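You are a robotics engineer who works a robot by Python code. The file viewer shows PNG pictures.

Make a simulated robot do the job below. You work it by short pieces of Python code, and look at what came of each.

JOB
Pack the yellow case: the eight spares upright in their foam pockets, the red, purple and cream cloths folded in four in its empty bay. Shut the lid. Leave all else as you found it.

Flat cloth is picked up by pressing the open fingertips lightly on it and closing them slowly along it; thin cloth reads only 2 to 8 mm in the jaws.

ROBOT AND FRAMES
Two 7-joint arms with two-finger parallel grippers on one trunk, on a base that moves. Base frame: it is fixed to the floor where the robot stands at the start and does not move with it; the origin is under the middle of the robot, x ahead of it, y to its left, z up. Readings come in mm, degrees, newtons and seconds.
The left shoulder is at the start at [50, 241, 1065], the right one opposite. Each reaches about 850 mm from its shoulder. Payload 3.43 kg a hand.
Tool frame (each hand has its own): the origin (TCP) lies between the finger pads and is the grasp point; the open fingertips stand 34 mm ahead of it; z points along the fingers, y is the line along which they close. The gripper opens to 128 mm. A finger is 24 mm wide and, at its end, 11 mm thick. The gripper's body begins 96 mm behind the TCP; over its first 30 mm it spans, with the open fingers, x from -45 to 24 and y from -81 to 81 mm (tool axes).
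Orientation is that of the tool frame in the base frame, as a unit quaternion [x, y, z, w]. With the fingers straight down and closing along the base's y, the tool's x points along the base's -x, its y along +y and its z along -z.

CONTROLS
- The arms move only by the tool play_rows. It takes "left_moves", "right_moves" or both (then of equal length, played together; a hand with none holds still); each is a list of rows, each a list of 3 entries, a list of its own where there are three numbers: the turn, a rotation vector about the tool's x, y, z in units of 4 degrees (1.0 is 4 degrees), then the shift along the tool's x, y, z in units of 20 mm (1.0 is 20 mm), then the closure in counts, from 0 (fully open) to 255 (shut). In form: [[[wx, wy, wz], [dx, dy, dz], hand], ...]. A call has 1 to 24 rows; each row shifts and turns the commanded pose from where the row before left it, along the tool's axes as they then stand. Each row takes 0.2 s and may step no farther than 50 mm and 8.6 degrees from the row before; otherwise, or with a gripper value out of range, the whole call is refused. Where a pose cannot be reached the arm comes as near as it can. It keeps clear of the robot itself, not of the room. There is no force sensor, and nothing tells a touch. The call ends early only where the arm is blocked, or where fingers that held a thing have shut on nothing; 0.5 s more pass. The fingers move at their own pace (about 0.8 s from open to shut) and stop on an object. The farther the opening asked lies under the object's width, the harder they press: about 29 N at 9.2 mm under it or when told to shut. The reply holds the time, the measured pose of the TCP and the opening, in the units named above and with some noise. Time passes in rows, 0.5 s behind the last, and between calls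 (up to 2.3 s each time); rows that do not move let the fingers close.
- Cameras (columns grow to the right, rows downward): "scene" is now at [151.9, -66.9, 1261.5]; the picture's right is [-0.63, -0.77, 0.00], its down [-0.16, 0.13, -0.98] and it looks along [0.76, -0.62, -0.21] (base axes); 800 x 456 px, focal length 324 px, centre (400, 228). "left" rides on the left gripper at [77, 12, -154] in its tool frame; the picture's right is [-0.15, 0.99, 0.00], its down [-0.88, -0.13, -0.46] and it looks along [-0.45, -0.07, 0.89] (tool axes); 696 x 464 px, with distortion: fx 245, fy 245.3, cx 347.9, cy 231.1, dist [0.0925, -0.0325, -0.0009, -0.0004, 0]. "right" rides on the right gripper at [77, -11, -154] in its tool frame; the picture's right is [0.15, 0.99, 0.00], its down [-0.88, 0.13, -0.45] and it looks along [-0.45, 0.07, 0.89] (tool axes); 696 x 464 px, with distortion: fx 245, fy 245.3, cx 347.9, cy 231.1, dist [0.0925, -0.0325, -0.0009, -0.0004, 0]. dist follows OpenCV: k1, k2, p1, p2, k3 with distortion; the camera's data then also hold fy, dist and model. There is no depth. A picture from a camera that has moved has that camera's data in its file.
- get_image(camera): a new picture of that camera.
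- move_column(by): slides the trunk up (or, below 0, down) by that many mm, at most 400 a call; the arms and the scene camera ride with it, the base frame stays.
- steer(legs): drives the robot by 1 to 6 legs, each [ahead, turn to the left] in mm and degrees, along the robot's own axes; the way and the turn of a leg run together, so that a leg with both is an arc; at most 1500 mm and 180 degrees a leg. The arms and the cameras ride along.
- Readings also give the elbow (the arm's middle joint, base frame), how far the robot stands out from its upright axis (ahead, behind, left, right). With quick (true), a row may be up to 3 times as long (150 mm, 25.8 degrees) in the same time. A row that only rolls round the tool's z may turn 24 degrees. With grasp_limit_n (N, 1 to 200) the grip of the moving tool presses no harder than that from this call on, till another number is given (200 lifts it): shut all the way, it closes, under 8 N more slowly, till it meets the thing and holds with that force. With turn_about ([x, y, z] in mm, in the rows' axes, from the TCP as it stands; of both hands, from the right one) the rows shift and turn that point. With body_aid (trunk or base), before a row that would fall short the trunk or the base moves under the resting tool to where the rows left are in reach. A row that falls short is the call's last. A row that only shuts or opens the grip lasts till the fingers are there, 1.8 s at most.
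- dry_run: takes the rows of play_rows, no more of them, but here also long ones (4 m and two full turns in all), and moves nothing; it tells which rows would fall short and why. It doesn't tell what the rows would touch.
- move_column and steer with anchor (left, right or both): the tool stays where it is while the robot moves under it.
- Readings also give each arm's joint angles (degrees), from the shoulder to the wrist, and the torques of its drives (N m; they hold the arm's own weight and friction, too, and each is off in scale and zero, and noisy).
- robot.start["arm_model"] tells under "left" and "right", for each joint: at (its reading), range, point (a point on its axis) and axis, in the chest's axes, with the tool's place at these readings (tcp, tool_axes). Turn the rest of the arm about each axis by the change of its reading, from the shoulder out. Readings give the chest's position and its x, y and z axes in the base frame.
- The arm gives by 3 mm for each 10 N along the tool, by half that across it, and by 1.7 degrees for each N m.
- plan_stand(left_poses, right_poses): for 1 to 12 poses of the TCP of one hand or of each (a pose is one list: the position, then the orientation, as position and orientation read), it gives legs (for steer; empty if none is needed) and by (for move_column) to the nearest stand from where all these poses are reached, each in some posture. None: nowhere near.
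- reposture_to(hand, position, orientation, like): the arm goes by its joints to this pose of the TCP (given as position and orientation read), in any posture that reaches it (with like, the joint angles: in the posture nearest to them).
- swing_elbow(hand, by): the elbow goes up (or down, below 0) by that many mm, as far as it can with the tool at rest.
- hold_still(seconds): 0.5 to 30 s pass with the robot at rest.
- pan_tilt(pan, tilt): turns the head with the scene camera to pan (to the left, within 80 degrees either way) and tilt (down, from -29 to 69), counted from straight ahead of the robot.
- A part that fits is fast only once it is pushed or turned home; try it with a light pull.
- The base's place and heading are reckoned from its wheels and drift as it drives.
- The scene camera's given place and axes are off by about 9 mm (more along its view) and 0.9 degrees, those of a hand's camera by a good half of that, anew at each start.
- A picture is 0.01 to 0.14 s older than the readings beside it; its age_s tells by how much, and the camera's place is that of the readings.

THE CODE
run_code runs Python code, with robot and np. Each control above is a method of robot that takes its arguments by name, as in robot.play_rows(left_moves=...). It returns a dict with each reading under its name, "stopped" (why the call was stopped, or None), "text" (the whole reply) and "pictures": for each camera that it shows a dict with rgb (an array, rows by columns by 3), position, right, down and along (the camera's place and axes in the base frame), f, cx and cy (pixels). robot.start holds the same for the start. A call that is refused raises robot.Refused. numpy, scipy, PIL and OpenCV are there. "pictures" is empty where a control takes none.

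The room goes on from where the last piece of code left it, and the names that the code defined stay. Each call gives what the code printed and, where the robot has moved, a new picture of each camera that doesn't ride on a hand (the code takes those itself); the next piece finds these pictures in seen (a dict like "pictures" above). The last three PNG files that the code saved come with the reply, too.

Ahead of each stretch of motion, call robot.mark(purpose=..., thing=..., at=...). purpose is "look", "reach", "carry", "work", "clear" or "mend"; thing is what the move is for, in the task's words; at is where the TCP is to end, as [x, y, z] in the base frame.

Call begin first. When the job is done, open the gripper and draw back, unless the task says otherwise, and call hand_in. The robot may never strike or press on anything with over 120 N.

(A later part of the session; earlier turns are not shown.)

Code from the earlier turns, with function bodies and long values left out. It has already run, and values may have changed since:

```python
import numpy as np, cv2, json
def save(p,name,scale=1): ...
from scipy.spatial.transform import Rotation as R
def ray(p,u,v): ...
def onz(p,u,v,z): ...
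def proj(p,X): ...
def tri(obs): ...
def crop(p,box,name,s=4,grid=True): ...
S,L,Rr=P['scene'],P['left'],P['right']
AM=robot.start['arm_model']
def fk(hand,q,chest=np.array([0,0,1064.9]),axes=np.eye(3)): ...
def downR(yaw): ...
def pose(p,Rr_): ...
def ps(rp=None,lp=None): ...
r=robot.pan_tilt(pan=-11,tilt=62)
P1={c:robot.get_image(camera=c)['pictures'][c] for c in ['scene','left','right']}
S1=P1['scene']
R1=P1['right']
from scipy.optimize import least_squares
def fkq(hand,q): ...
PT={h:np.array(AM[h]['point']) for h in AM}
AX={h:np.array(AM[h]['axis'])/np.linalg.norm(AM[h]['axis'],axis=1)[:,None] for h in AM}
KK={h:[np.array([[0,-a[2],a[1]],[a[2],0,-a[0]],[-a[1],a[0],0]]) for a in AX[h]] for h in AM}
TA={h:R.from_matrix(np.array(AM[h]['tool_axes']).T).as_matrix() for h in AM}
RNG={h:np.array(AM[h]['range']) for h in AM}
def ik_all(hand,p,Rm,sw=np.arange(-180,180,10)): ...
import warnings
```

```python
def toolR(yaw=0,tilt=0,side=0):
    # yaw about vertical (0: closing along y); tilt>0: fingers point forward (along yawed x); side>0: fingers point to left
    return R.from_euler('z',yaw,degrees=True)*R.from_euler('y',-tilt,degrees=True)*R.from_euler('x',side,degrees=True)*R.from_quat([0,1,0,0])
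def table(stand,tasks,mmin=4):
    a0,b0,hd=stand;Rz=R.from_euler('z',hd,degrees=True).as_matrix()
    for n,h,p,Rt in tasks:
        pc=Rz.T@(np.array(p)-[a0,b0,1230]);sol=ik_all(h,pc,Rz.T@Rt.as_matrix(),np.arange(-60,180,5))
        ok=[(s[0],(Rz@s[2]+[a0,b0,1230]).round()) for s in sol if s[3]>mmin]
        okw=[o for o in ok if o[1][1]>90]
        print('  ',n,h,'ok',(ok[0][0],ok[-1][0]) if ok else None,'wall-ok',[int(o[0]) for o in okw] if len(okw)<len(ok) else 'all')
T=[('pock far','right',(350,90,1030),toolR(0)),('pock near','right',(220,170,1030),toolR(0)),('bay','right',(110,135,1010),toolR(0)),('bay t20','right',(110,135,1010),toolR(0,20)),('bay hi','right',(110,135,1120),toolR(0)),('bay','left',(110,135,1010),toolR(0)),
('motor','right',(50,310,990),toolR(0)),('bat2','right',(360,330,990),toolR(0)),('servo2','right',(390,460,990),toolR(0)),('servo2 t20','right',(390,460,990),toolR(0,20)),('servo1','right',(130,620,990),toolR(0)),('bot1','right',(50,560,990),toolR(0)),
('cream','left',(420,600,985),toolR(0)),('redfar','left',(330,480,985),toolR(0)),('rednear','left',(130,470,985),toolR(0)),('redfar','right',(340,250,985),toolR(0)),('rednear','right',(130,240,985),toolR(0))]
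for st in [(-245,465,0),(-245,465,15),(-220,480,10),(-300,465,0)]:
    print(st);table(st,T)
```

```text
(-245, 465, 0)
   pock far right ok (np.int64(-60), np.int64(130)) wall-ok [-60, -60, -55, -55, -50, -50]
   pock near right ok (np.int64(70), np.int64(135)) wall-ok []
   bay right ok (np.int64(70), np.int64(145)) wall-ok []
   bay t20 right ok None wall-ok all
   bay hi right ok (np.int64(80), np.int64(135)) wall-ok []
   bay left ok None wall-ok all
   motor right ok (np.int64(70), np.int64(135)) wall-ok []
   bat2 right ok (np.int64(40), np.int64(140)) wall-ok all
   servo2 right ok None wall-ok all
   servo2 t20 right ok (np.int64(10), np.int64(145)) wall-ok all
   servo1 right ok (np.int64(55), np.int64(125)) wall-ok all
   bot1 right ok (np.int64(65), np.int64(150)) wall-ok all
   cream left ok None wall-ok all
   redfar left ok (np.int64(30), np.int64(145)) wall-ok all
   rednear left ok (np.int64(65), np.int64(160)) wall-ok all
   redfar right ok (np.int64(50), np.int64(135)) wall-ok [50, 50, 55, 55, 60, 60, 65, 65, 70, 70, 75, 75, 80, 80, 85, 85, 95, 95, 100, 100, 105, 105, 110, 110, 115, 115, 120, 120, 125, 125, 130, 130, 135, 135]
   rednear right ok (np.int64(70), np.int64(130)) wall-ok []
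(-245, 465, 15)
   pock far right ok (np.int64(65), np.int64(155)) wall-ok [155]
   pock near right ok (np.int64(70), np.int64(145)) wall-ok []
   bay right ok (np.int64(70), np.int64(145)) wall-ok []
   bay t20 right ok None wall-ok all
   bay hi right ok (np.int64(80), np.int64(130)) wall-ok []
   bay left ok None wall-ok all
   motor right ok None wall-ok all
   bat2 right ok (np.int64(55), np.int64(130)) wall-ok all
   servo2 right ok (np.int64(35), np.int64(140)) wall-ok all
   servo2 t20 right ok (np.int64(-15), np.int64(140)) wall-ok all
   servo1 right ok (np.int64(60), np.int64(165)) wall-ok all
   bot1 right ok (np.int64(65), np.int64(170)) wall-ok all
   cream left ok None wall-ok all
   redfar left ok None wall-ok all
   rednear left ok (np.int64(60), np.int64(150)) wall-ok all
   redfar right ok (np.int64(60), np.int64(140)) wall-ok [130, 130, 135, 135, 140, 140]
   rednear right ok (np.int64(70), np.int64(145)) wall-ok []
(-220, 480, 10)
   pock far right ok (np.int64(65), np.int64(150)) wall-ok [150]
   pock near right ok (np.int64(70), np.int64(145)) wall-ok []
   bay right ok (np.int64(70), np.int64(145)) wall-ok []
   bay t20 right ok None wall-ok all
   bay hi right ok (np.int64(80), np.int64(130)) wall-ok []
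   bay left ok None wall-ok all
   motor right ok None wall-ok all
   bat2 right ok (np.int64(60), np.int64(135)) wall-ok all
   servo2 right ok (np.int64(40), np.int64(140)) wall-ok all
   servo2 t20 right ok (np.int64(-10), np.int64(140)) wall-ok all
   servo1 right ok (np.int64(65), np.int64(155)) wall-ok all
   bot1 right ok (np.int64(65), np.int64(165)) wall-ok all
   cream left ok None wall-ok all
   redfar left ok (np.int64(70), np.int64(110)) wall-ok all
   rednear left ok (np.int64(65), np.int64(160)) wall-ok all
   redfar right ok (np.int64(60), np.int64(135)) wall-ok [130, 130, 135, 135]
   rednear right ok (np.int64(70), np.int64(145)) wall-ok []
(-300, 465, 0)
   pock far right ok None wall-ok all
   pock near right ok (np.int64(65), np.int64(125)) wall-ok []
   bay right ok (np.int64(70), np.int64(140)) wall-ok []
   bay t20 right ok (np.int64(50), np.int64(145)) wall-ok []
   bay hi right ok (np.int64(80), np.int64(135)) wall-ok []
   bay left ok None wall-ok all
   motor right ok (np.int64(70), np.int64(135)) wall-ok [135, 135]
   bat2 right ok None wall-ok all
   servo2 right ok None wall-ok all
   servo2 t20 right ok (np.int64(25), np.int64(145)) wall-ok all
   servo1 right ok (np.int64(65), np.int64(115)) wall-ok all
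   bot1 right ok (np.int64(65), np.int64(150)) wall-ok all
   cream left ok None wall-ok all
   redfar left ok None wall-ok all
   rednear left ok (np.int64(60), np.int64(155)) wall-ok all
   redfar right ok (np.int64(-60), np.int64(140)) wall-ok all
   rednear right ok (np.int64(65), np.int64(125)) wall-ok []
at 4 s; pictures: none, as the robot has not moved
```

```python
robot.mark(purpose="reach",thing="spares on the cabinet",at=[670,-240,1398])
r=robot.steer(legs=[[200,0],[120,-11.3]]);print(r['text'])
robot.mark(purpose="look",thing="case, spares and cloths",at=[670,-240,1398])
r=robot.pan_tilt(pan=-12,tilt=44);print(r['text'])
P2={c:robot.get_image(camera=c)['pictures'][c] for c in ['scene','left','right']}
save(P2['left'],'left.png',2);save(P2['right'],'right.png',2);save(P2['scene'],'scene.png',2)
```

```text
time: 12.7
left_position: [598.5, -91.1, 1424.9]
left_orientation: [0.086, 0.996, 0.001, 0.001]
left_grip_width: 128.0
left_joint angles: [160.3, -5.6, -112.9, 50.8, -17.8, 115.2, -121.4]
left_joint torques: [8.42, 5.66, 1.32, -4.46, 0.11, 0.06, 0.03]
left_elbow: [496.0, 152.0, 1516.0]
right_position: [666.2, -229.5, 1397.6]
right_orientation: [0.088, 0.996, 0.001, 0.0]
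right_grip_width: 128.0
right_joint angles: [162.4, 12.4, -137.2, 64.1, -22.1, 109.3, -147.7]
right_joint torques: [8.63, -0.05, 1.75, -4.41, 0.08, 0.11, 0.08]
right_elbow: [406.0, -327.0, 1517.0]
trunk travel left (down, up): [-401.0, 0.0]
robot x, y, heading: [304.1, -11.4, -10.0]
stands out: [440.0, 280.0, 300.0, 370.0]
chest position: [304.3, -9.7, 1229.8]
chest axes: [[0.9846, -0.175, -0.0005], [0.175, 0.9846, 0.0001], [0.0005, -0.0002, 1.0]]
head pan, tilt: [-11.0, 61.9]
stopped in leg 2: the robot was blocked; the commanded pose is now the measured one
time: 13.9
left_position: [598.1, -91.1, 1425.1]
left_orientation: [0.087, 0.996, 0.001, 0.002]
left_grip_width: 128.0
left_joint angles: [160.3, -5.6, -112.9, 50.8, -17.8, 115.2, -121.4]
left_joint torques: [8.7, 6.19, 1.26, -4.11, 0.05, -0.02, 0.02]
left_elbow: [496.0, 152.0, 1516.0]
right_position: [665.3, -229.8, 1397.8]
right_orientation: [0.089, 0.996, 0.001, 0.001]
right_grip_width: 128.0
right_joint angles: [162.5, 12.6, -137.1, 64.3, -22.2, 109.3, -147.6]
right_joint torques: [8.3, 0.49, 1.84, -4.13, 0.04, -0.03, 0.1]
right_elbow: [406.0, -328.0, 1517.0]
trunk travel left (down, up): [-401.0, 0.0]
robot x, y, heading: [304.6, -11.5, -10.0]
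stands out: [440.0, 280.0, 300.0, 370.0]
chest position: [304.2, -9.5, 1229.8]
chest axes: [[0.9844, -0.1758, 0.0001], [0.1758, 0.9844, 0.0], [-0.0001, 0.0001, 1.0]]
head pan, tilt: [-12.0, 44.1]
at 14 s; pictures: scene, left.png, right.png, scene.png
```

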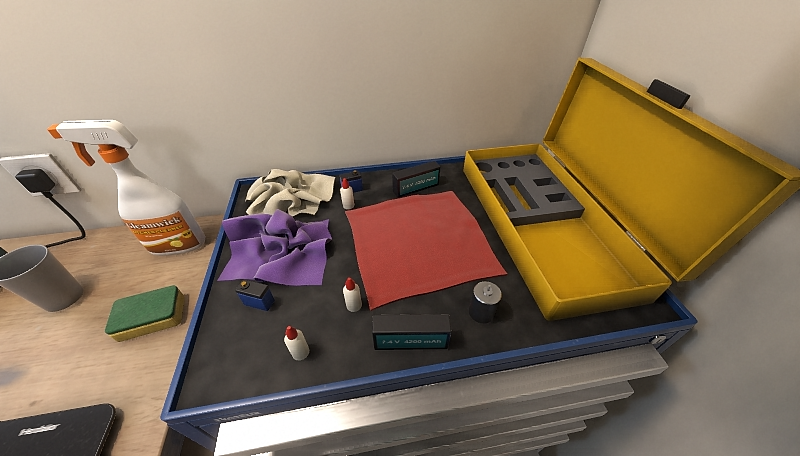

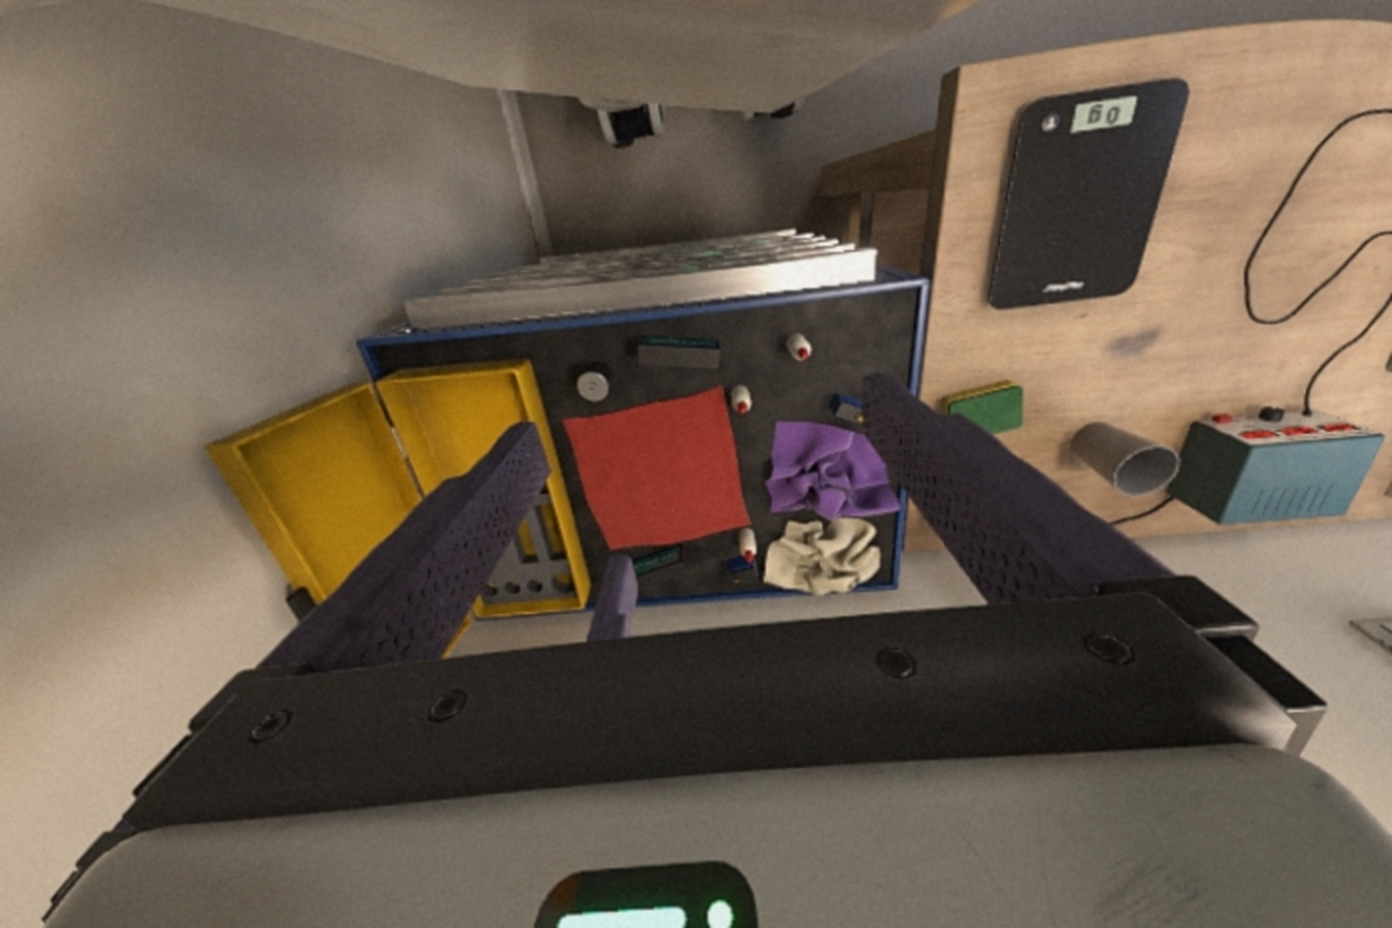

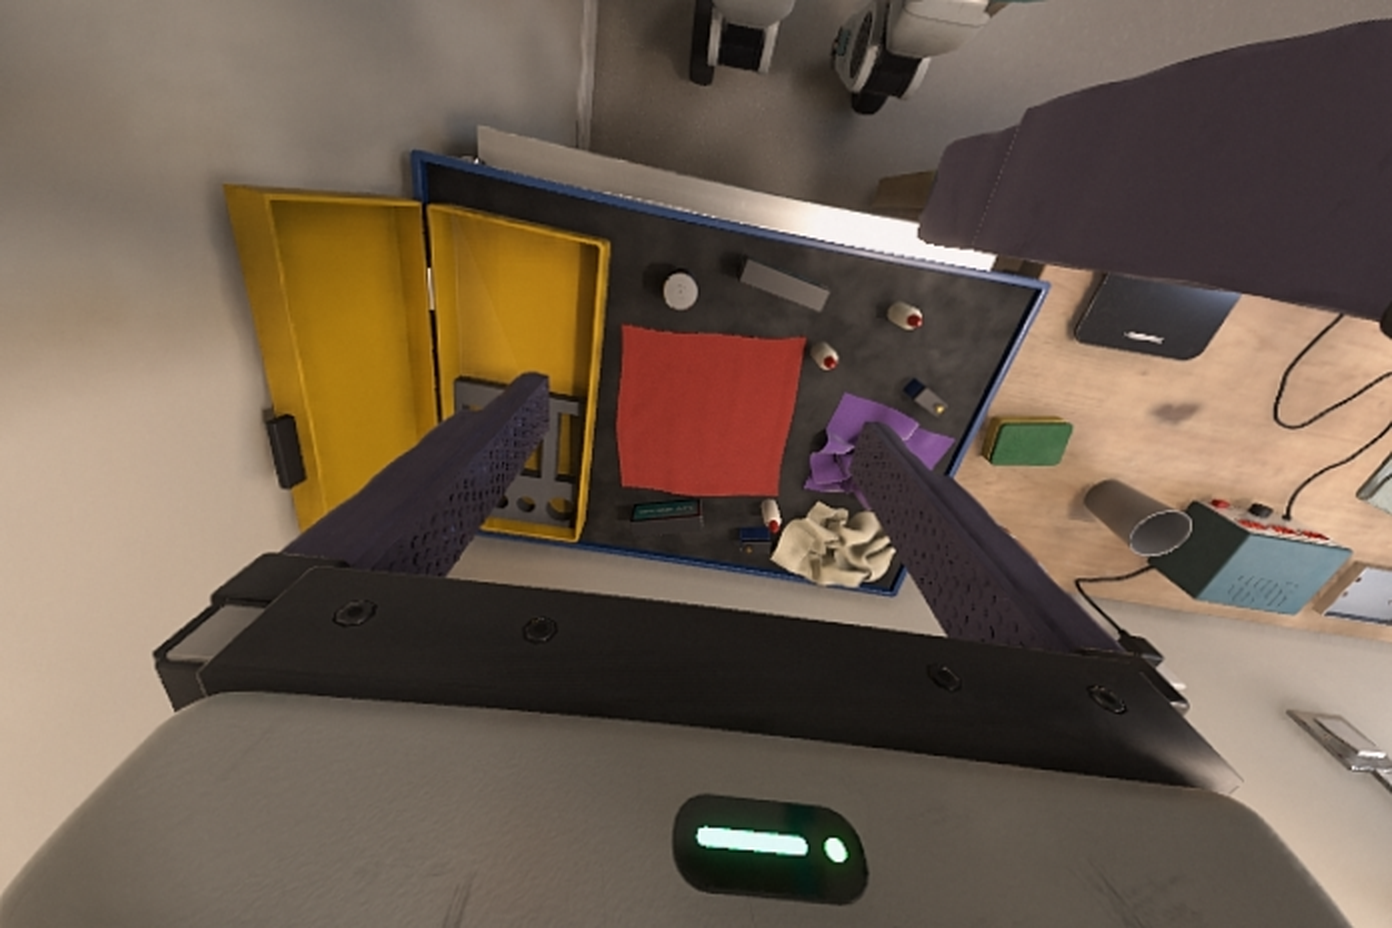

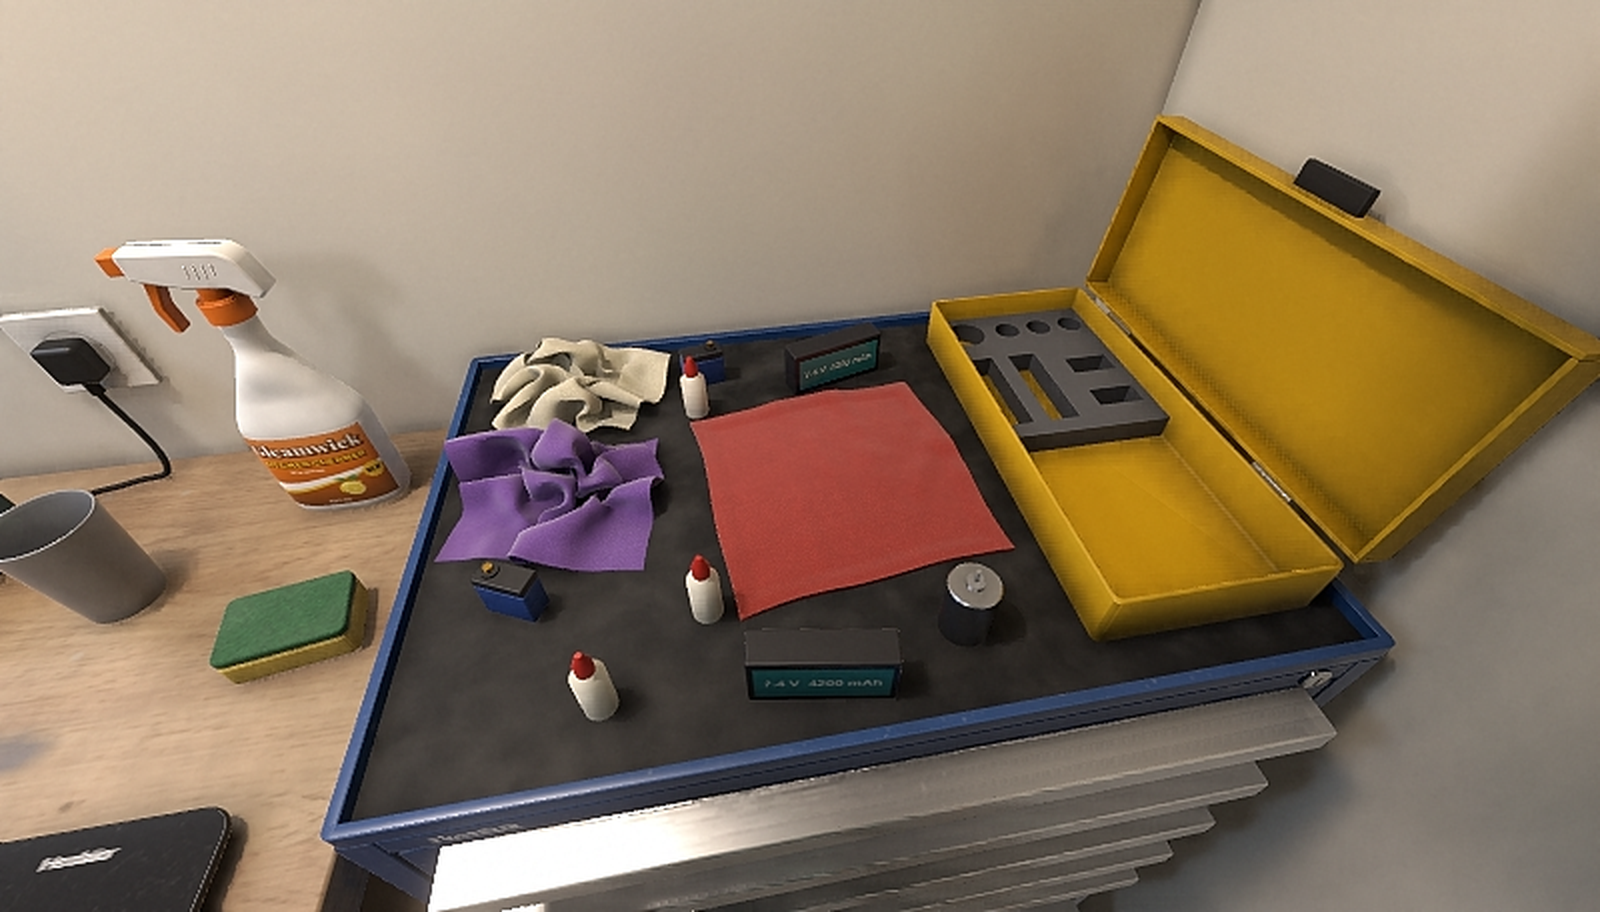

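```python
S2,L2,R2=P2['scene'],P2['left'],P2['right']
for p in (S2,L2,R2): print({k:v for k,v in p.items() if k not in('rgb','dist')})
crop(S2,(150,130,530,430),'a.png',4)
crop(L2,(170,130,480,320),'b.png',5)
crop(R2,(195,65,535,310),'c.png',5)
```

```text
{'position': array([ 457.5,  -56.2, 1370. ]), 'right': array([-0.3767, -0.9263,  0.    ]), 'down': array([-0.6441,  0.2619, -0.7187]), 'along': array([ 0.6658, -0.2708, -0.6953]), 'f': 324.3, 'cx': 400.0, 'cy': 228.0, 'age_s': 0.019}
{'position': array([ 523.8,  -66.1, 1578.3]), 'right': array([3.157e-01, 9.488e-01, 5.000e-04]), 'down': array([ 0.8432, -0.2808,  0.4585]), 'along': array([ 0.4352, -0.1443, -0.8888]), 'f': 245.0, 'cx': 347.9, 'cy': 231.1, 'fy': 245.3, 'model': 'radial', 'age_s': 0.02}
{'position': array([ 587. , -228.2, 1551.9]), 'right': array([3.070e-02, 9.995e-01, 5.000e-04]), 'down': array([ 0.8892, -0.0275,  0.4566]), 'along': array([ 0.4564, -0.0137, -0.8897]), 'f': 245.0, 'cx': 347.9, 'cy': 231.1, 'fy': 245.3, 'model': 'radial', 'age_s': 0.041}
at 14 s; pictures: a.png, b.png, c.png
```

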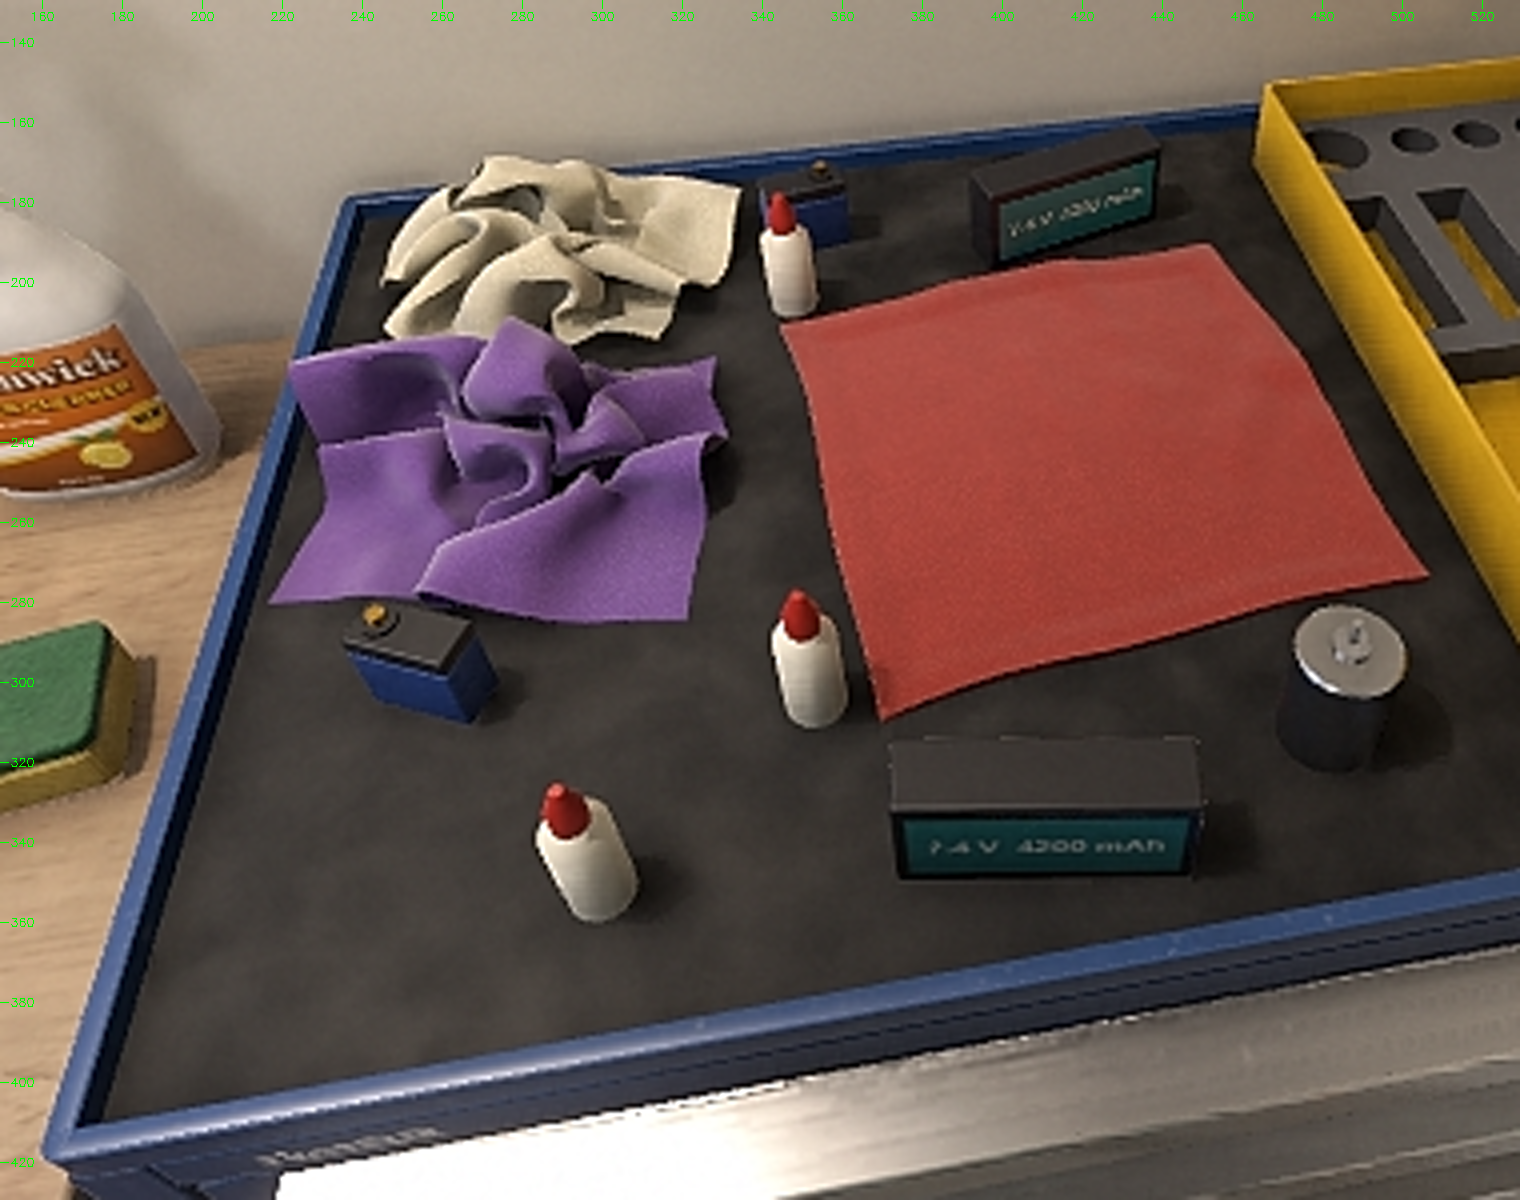

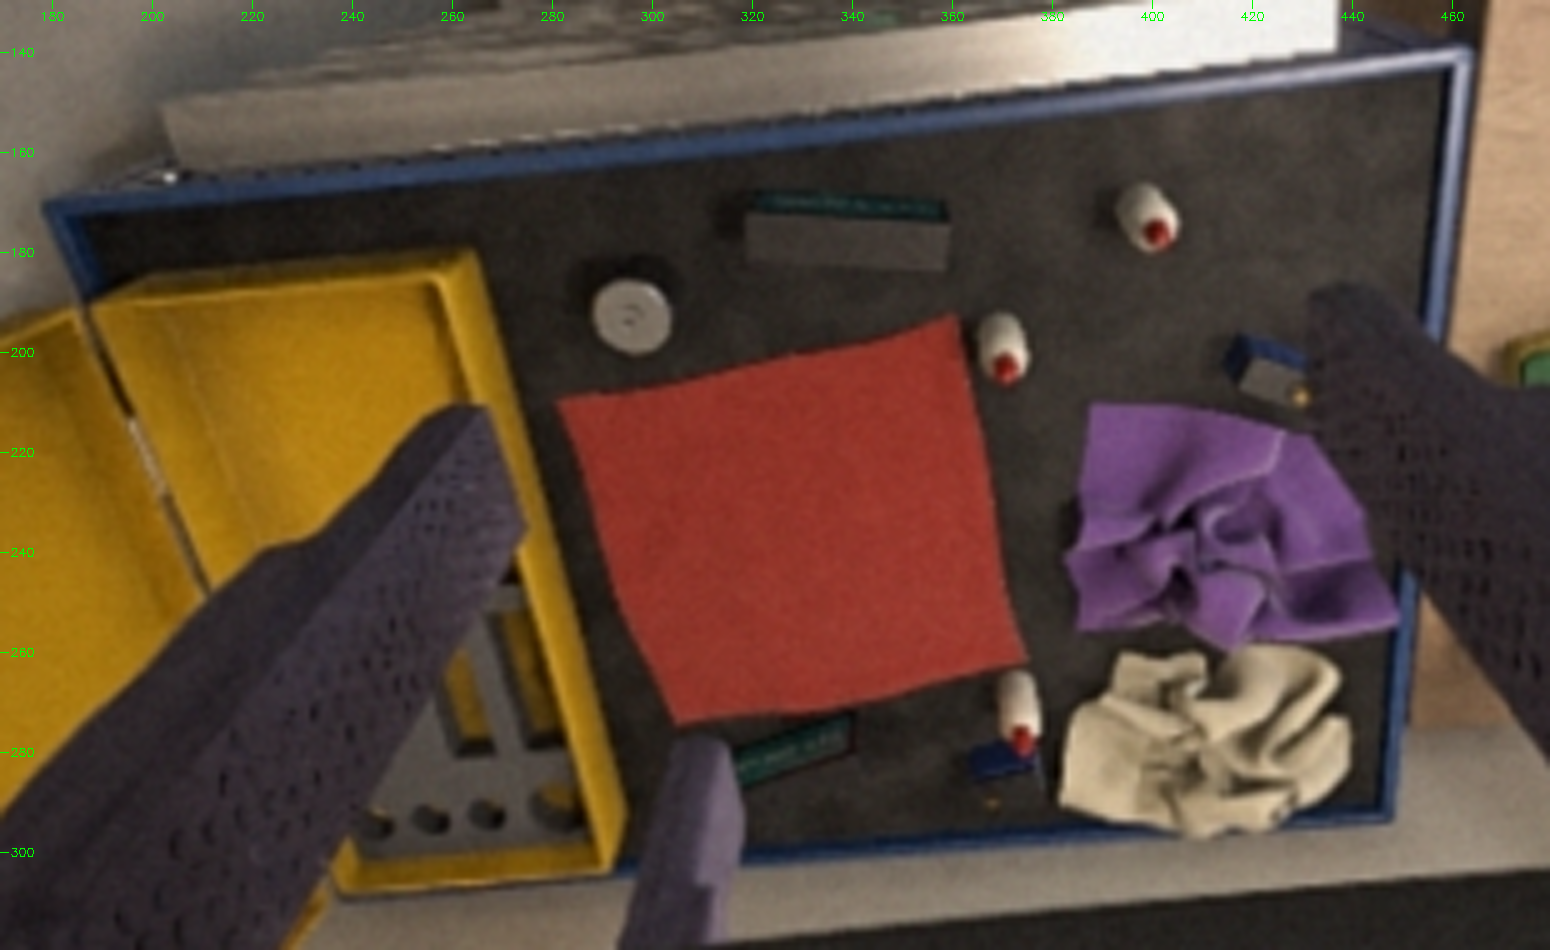

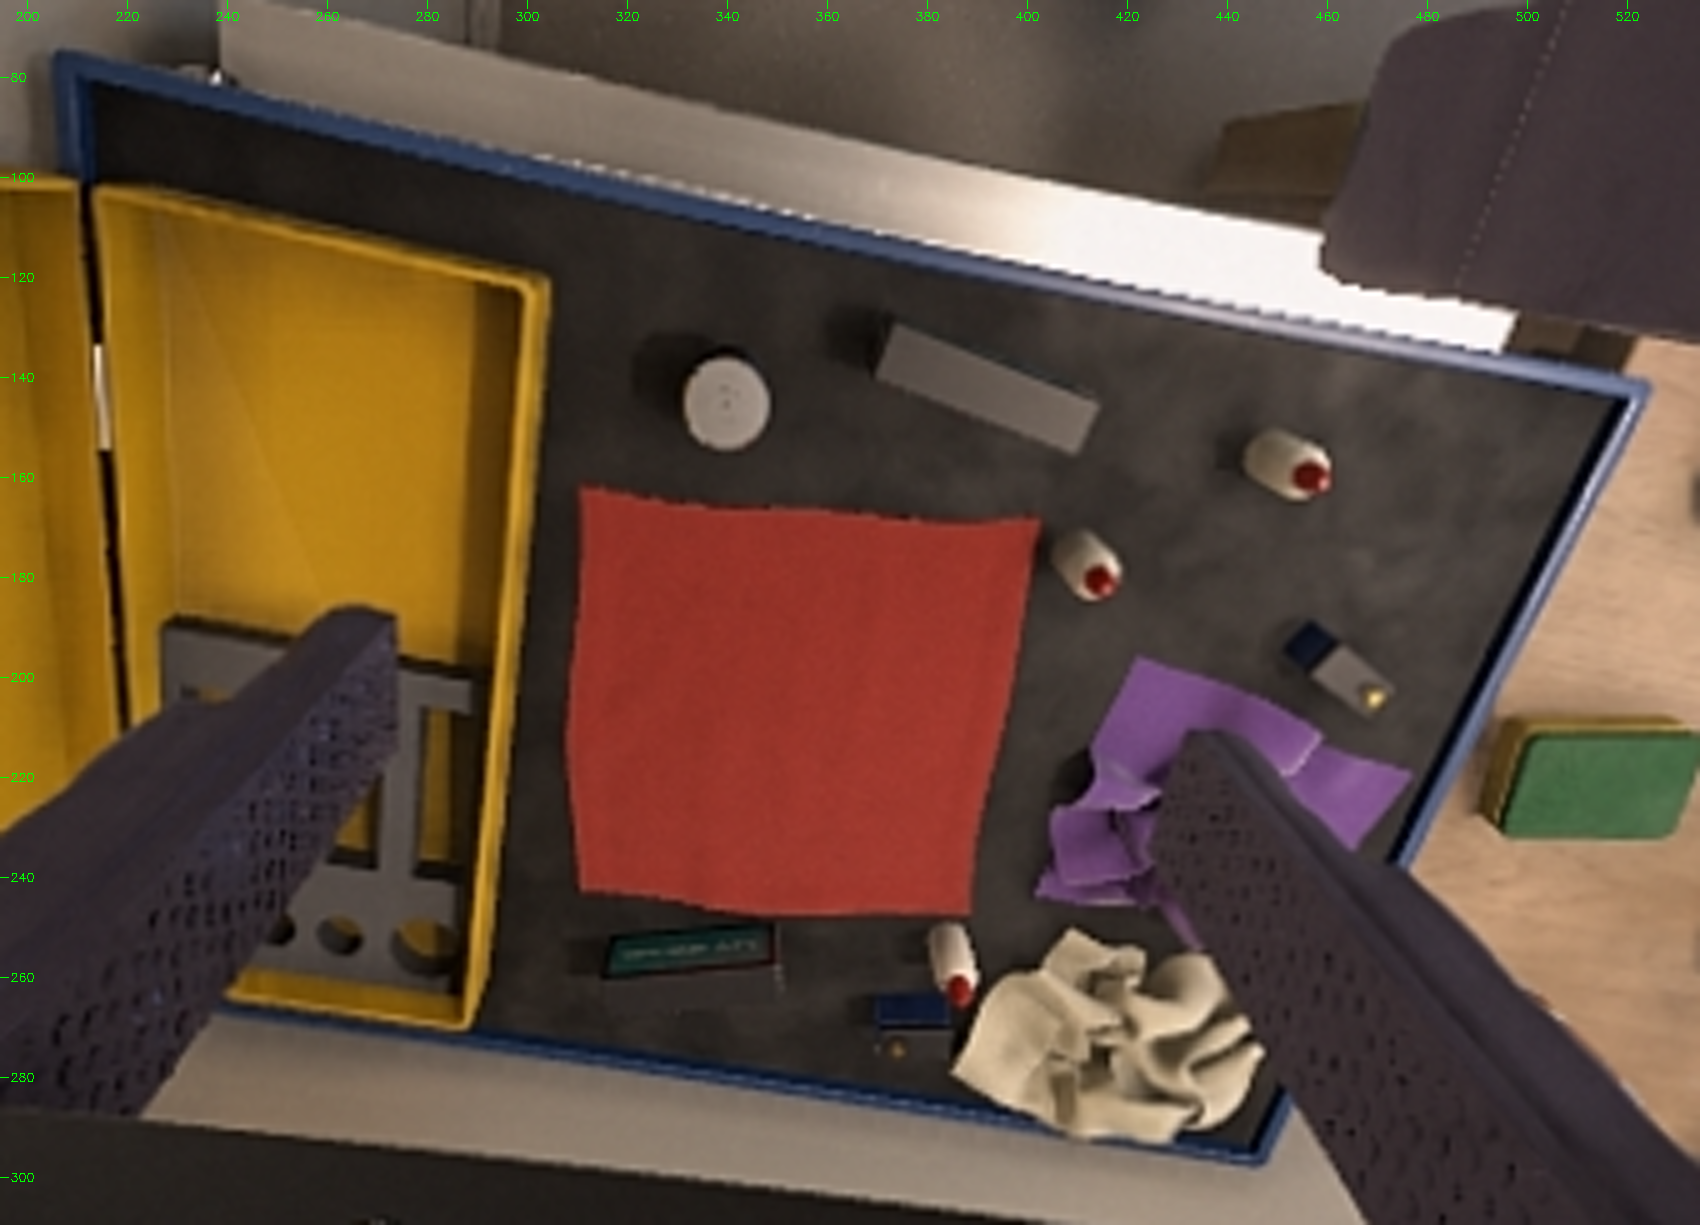

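```python
crop(S2,(450,45,800,345),'a.png',4)
crop(S2,(460,135,600,235),'b.png',10)
crop(S1,(240,0,700,110),'c.png',4)
```

```text
at 14 s; pictures: a.png, b.png, c.png
```

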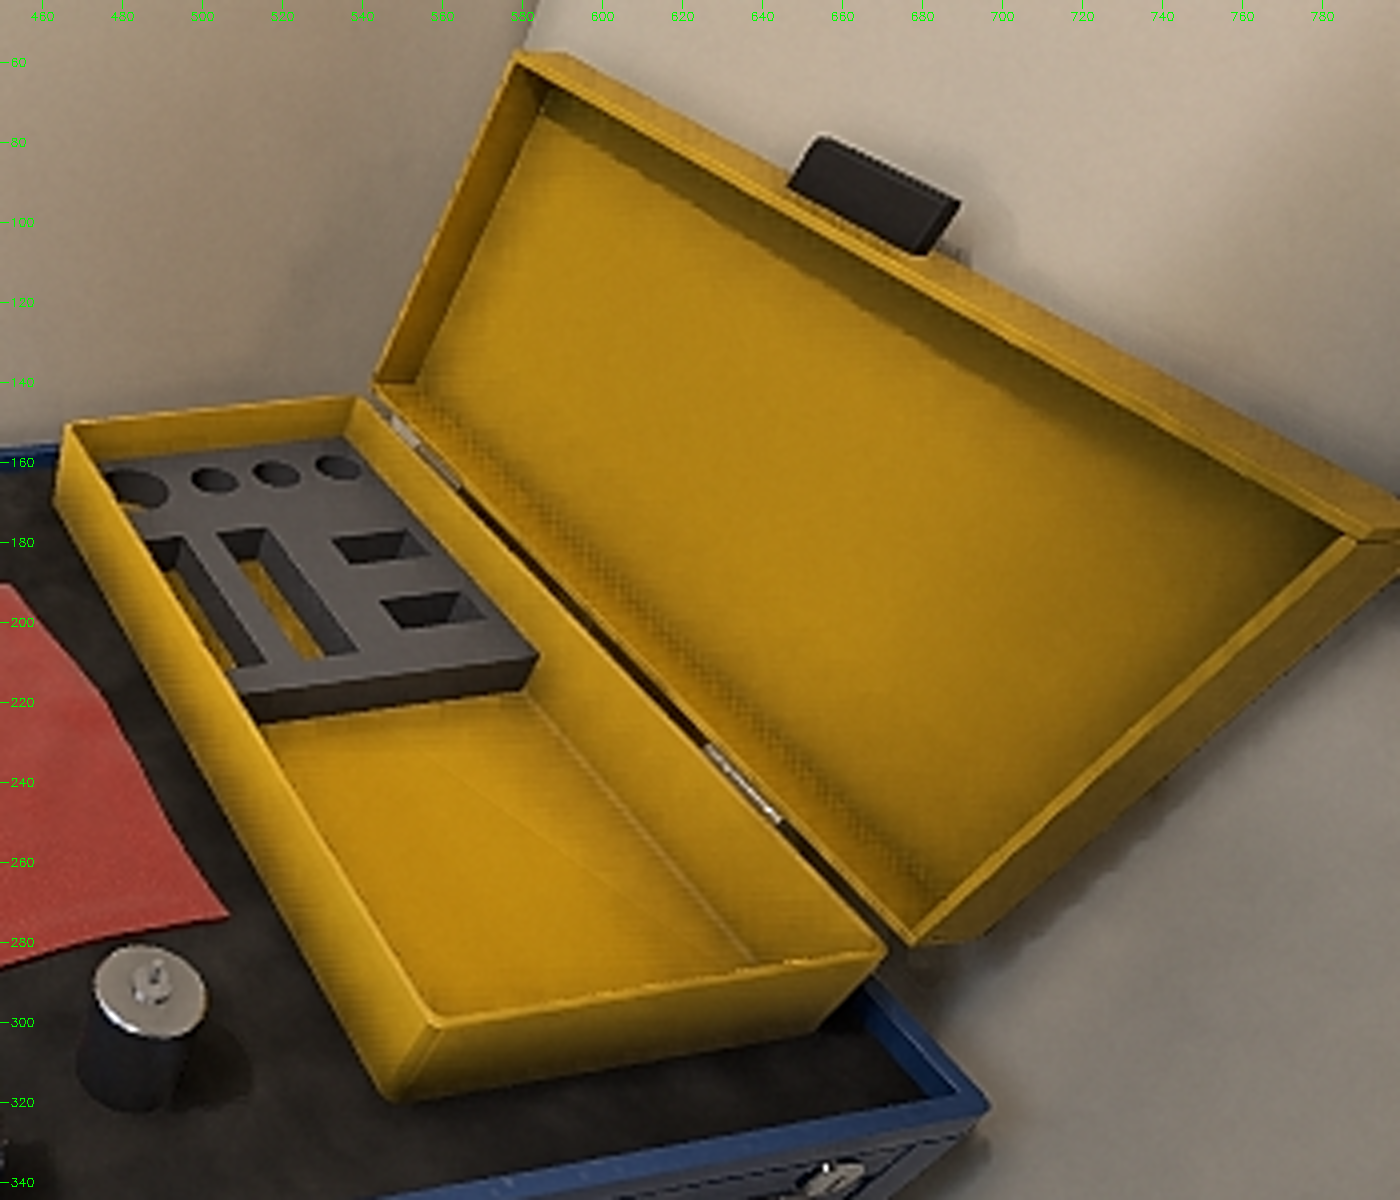

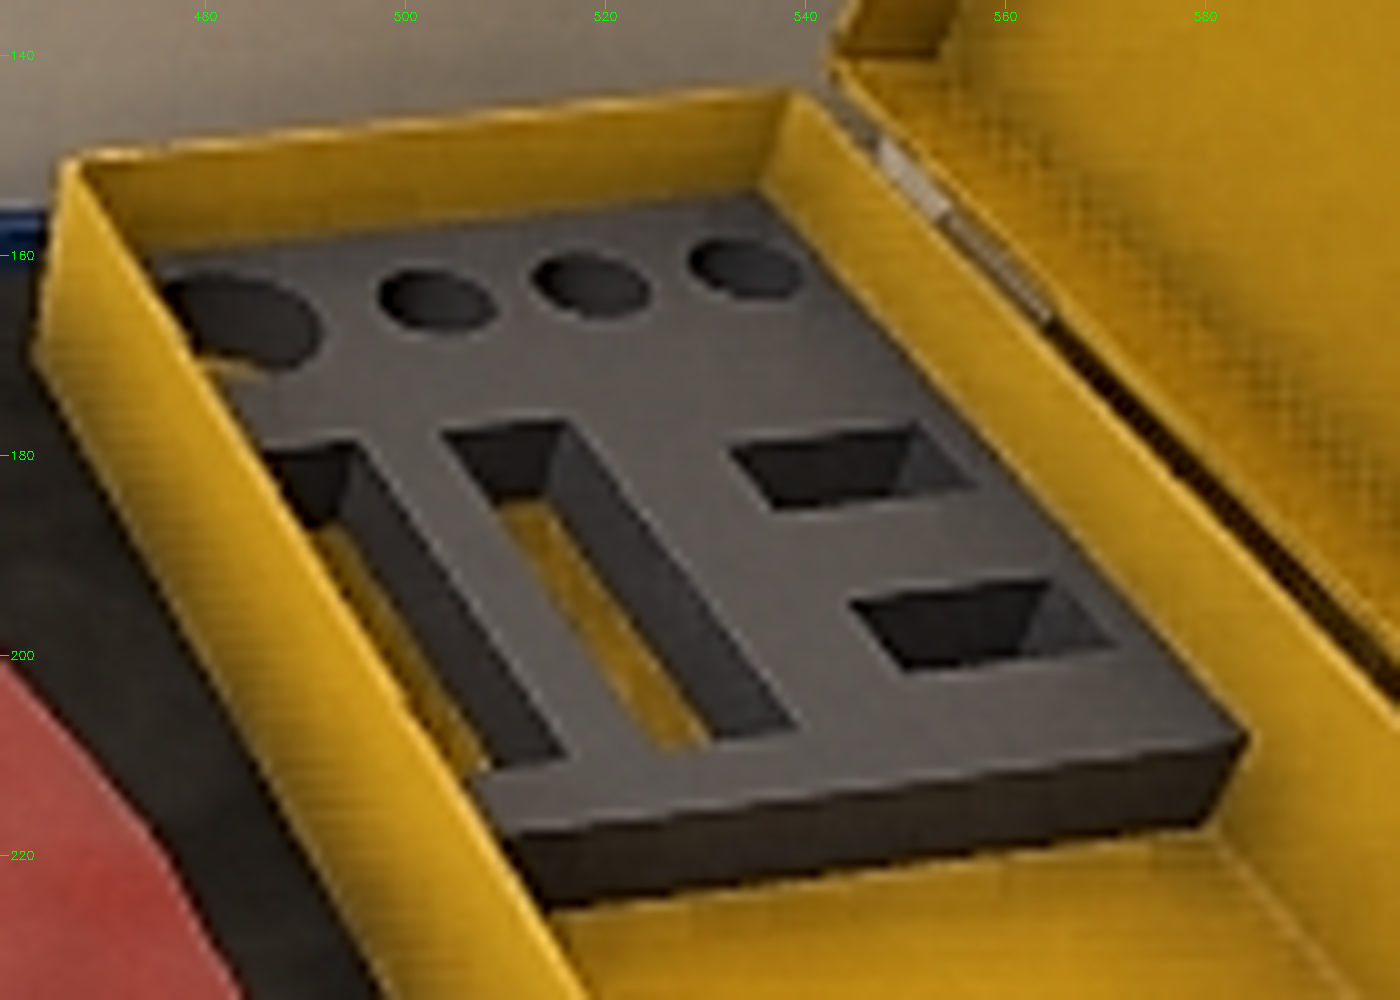

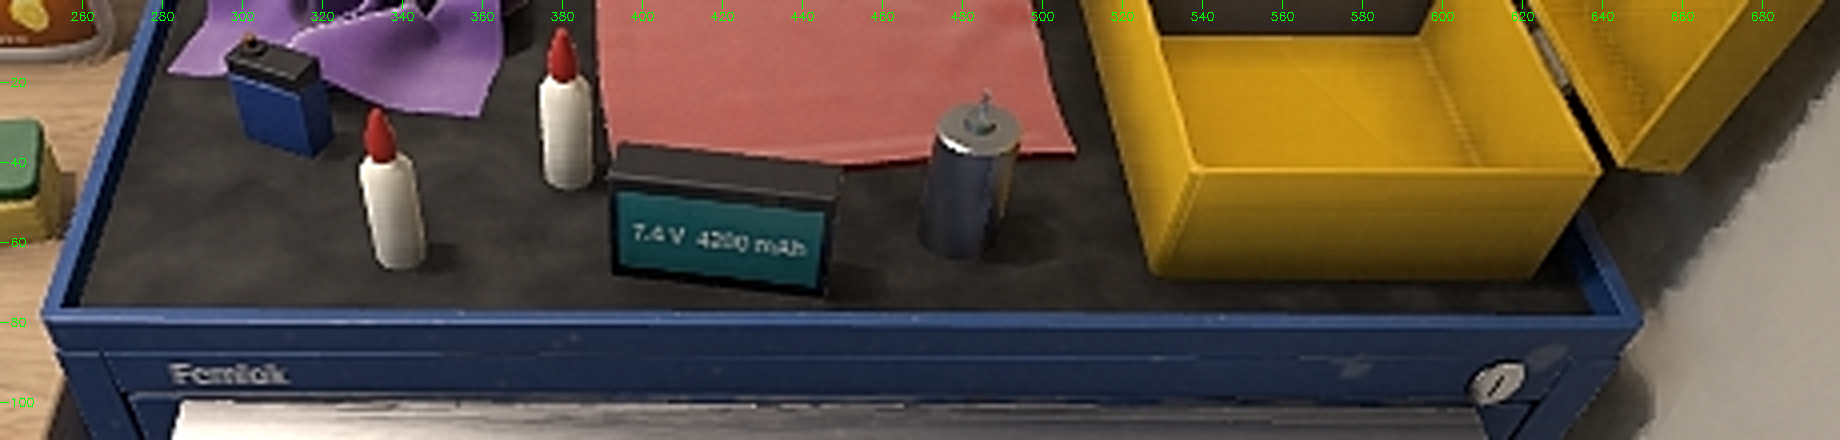

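```python
VIEWS={}
def addview(name,cam,p,stand,org=(0,0),s=1,pts={}):
    v=VIEWS.setdefault(name,dict(cam=cam,p=p,stand=stand,pts={}))
    for k,(X,Y) in pts.items(): v['pts'][k]=(org[0]+X/s-0.5,org[1]+Y/s-0.5)
addview('S2','scene',S2,1,(150,130),4,dict(rNL=(883,720),rNR=(1428,575),rFR=(1211,243),rFL=(781,325),pNR=(687,620),pNL=(270,603),pFL=(290,360),pFR=(717,356),cr=(741,189),b1=(557,789),b2=(797,595),b3=(778,195),s1=(375,612),s2=(820,166),mt=(1357,622),mc=(1350,651),t1NL=(890,810),t1NR=(1205,808),t1FL=(889,741),t1FR=(1198,738),cabNL=(76,1131),cabFL=(345,197)))
addview('S2','scene',S2,1,(450,45),4,dict(cNL=(436,1022),cNR=(884,948),cFL=(68,426),cFR=(360,397),cabNR=(990,1105)))
addview('L2','left',L2,1,(170,130),5,dict(rNL=(956,314),rNR=(557,400),rFR=(677,725),rFL=(1026,660),pNR=(1091,405),pFL=(1400,625),pFR=(1078,631),cr=(1060,800),b1=(1160,236),b2=(1007,373),b3=(1024,750),s1=(1301,396),s2=(993,803),mc=(632,316),t1NL=(950,224),t1NR=(745,213),t1FL=(948,271),t1FR=(746,260),cabNL=(1452,66),cabNR=(44,204),cabFL=(1394,821),cNL=(441,277),cFL=(609,870),cFR=(340,893)))
addview('R2','right',R2,1,(195,65),5,dict(rNL=(1040,520),rNR=(581,487),rFR=(580,890),rFL=(970,913),pNR=(1138,656),pNL=(1413,772),pFR=(1034,895),cr=(950,1073),b1=(1317,480),b2=(1105,583),b3=(961,998),s1=(1375,697),s2=(897,1050),mc=(726,403),t1NL=(1101,406),t1NR=(896,323),t1FL=(1078,455),t1FR=(874,375),cabNL=(1628,399),cabNR=(53,51),cabFL=(1268,1164),cNL=(530,289),cNR=(96,189),cFL=(469,1028)))
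addview('S1','scene',S1,0,(240,0),4,dict(rNR=(1077,155),pNR=(479,116),pNL=(167,72),b1=(376,111),b2=(561,30),s1=(249,39),mt=(986,94),mc=(978,127),t1NL=(609,178),t1NR=(838,199),t1FL=(619,143),t1FR=(843,170),cabNL=(61,310),cabNR=(1643,320),cNL=(1196,168),cNR=(1600,171)))
addview('S0','scene',S,0,(0,180),3,dict(rFL=(577,373),rFR=(888,309),rNR=(984,416),pNL=(80,560),pNR=(452,514),pFL=(156,404),pFR=(521,391),cr=(570,317),b1=(299,522),b2=(526,423),s1=(181,503),s2=(623,287),mt=(894,387),mc=(896,411),cNL=(1059,398),cNR=(1300,342),cFL=(925,228),cFR=(1094,207),cabNR=(1374,417),cabFL=(246,355)))
addview('R1','right',P1['right'],0,(0,0),2,dict(rNR=(548,502),rNL=(697,533),b1=(777,549),b2=(709,567),pNR=(728,573),mc=(595,497),cabNL=(876,529),cabNR=(383,364)))
addview('L1','left',P1['left'],0,(0,0),2,dict(rNR=(555,576),rNL=(692,572),b1=(758,578),b2=(705,605),pNR=(731,601),mc=(586,568),cabNL=(855,531)))
CAL={c:np.zeros(6) for c in ['scene','left','right']};STAND={0:np.zeros(3)};REF=1
LEVEL=[['rNL','rNR','rFR','rFL'],['cNL','cNR','cFL','cFR'],['cabNL','cabNR','cabFL'],['t1NL','t1NR','t1FL','t1FR'],['b1','b2','b3'],['s1','s2']]
LM={};EXTRA=[]
def corr(p,cam,cal=None,st=None):
    c=CAL[cam] if cal is None else cal
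    M=np.stack([p['right'],p['down'],p['along']],1);U,_,Vt=np.linalg.svd(M);M=U@Vt
    pos=p['position']+M@c[:3];M=M@R.from_rotvec(np.radians(c[3:6])).as_matrix()
    if st is not None:
        Z=R.from_euler('z',st[2],degrees=True).as_matrix();pos=Z@pos+[st[0],st[1],0];M=Z@M
    q=dict(p);q.update(position=pos,right=M[:,0],down=M[:,1],along=M[:,2]);return q
def BA(verbose=True):
    names=sorted({k for v in VIEWS.values() for k in v['pts']})
    names=[k for k in names if sum(k in v['pts'] for v in VIEWS.values())>=2]
    for k in names:
        if k not in LM: LM[k]=tri([(corr(v['p'],v['cam']),*v['pts'][k]) for v in VIEWS.values() if k in v['pts']])[0]
    cams=list(CAL);sts=list(STAND)
    x0=np.concatenate([CAL[c] for c in cams]+[STAND[s] for s in sts]+[LM[k] for k in names])
    def unpack(x):
        cal={c:x[6*i:6*i+6] for i,c in enumerate(cams)};o=18
        st={s:x[o+3*i:o+3*i+3] for i,s in enumerate(sts)};o+=3*len(sts)
        return cal,st,{k:x[o+3*i:o+3*i+3] for i,k in enumerate(names)}
    def res(x,rep=False):
        cal,st,lm=unpack(x);out=[]
        for n,v in VIEWS.items():
            q=corr(v['p'],v['cam'],cal[v['cam']],st.get(v['stand']));ks=[k for k in v['pts'] if k in lm]
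            if not ks: continue
            e=proj(q,[lm[k] for k in ks])-np.array([v['pts'][k] for k in ks]);out.append(e.ravel()/0.5)
            if rep: print(n,'rms %.2f'%np.sqrt((e**2).mean()),[(k,x.round(1).tolist()) for k,x in zip(ks,e) if np.abs(x).max()>1.2])
        for c in cams: out.append(cal[c]/(np.array([5,5,8,.6,.6,.6]) if c=='scene' else np.array([3,3,4,.35,.35,.35])))
        for s in sts: out.append(st[s]/[8,8,0.7])
        for g in LEVEL:
            z=np.array([lm[k][2] for k in g if k in lm])
            if len(z)>1: out.append((z-z.mean())/0.7)
        for f in EXTRA: out.append(np.atleast_1d(f(cal,lm)))
        return np.concatenate(out)
    s=least_squares(res,x0,loss='soft_l1',f_scale=1.5)
    cal,st,lm=unpack(s.x);CAL.update(cal);STAND.update(st);LM.update(lm)
    if verbose:
        res(s.x,True);J=s.jac;sd=np.sqrt(np.diag(np.linalg.inv(J.T@J)));c2,s2,l2=unpack(sd)
        for c in cams: print(c,CAL[c].round(2),'+-',c2[c].round(2))
        print(STAND)
        return l2
sd=BA()
for k in LM: print(k,LM[k].round(1),sd[k].round(1))
```

```text
S2 rms 0.28 []
L2 rms 0.20 []
R2 rms 0.38 []
S1 rms 0.31 []
S0 rms 0.25 []
R1 rms 0.58 []
L1 rms 0.40 []
scene [ -8.59 -10.43  13.55  -0.13  -0.33   0.35] +- [2.35 1.62 0.91 0.08 0.1  0.07]
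left [-2.05 -0.05  2.92  0.12 -0.45 -0.19] +- [2.42 1.87 1.7  0.16 0.18 0.12]
right [-3.07 -2.11 -2.64 -0.13  0.18 -0.01] +- [2.62 2.11 1.39 0.17 0.17 0.12]
{0: array([ 3.41149961,  1.51817457, -0.20771808])}
b1 [ 698.    -5.  1030.1] [1.6 2.3 3.5]
b2 [ 738.   -87.4 1030.5] [1.8 2.3 3.5]
b3 [ 954.  -139.2 1030.4] [3.2 2.5 3.6]
cFL [ 973.5 -401.4 1014.8] [3.7 3.5 3.8]
cFR [ 938.5 -558.8 1014.6] [3.7 4.6 3.8]
cNL [ 616.3 -324.6 1014.7] [1.5 3.1 3.6]
cNR [ 582.1 -481.8 1014.7] [1.5 4.2 3.6]
cabFL [1116.9   54.9  976.4] [4.2 3.  4.1]
cabNL [680.4 141.4 975.6] [1.5 2.7 4. ]
cabNR [ 535.9 -501.8  976. ] [1.4 4.4 3.9]
cr [1038.6 -135.7  980.6] [4.5 2.6 4.6]
mc [ 660.6 -248.2 1014.5] [1.6 2.7 3.6]
mt [ 662.1 -248.6 1027.9] [1.8 2.7 3.6]
pFL [ 949.8   71.8 1010.2] [3.6 2.9 4.2]
pFR [924.4 -94.4 975.1] [3.3 2.5 4.3]
pNL [860.3  94.2 968.5] [2.6 2.8 4.2]
pNR [792.8 -51.4 967.6] [2.2 2.3 4.1]
rFL [ 937.5 -127.7  971.8] [3.2 2.5 4.2]
rFR [ 916.  -341.7  971.5] [3.3 3.2 4.2]
rNL [ 722.2 -105.7  971.3] [1.8 2.4 4.2]
rNR [ 701.3 -318.6  971. ] [1.9 3.1 4.1]
s1 [ 803.4   46.  1008.3] [2.1 2.5 3.8]
s2 [1002.2 -169.8 1008.2] [3.7 2.6 3.9]
t1FL [ 688.  -100.2 1011.1] [1.6 2.3 3.7]
t1FR [ 652.7 -188.2 1010.7] [1.5 2.5 3.7]
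t1NL [ 667.   -92.8 1010.5] [1.5 2.3 3.7]
t1NR [ 632.2 -179.8 1011. ] [1.5 2.5 3.7]
at 14 s; pictures: none, as the robot has not moved
```

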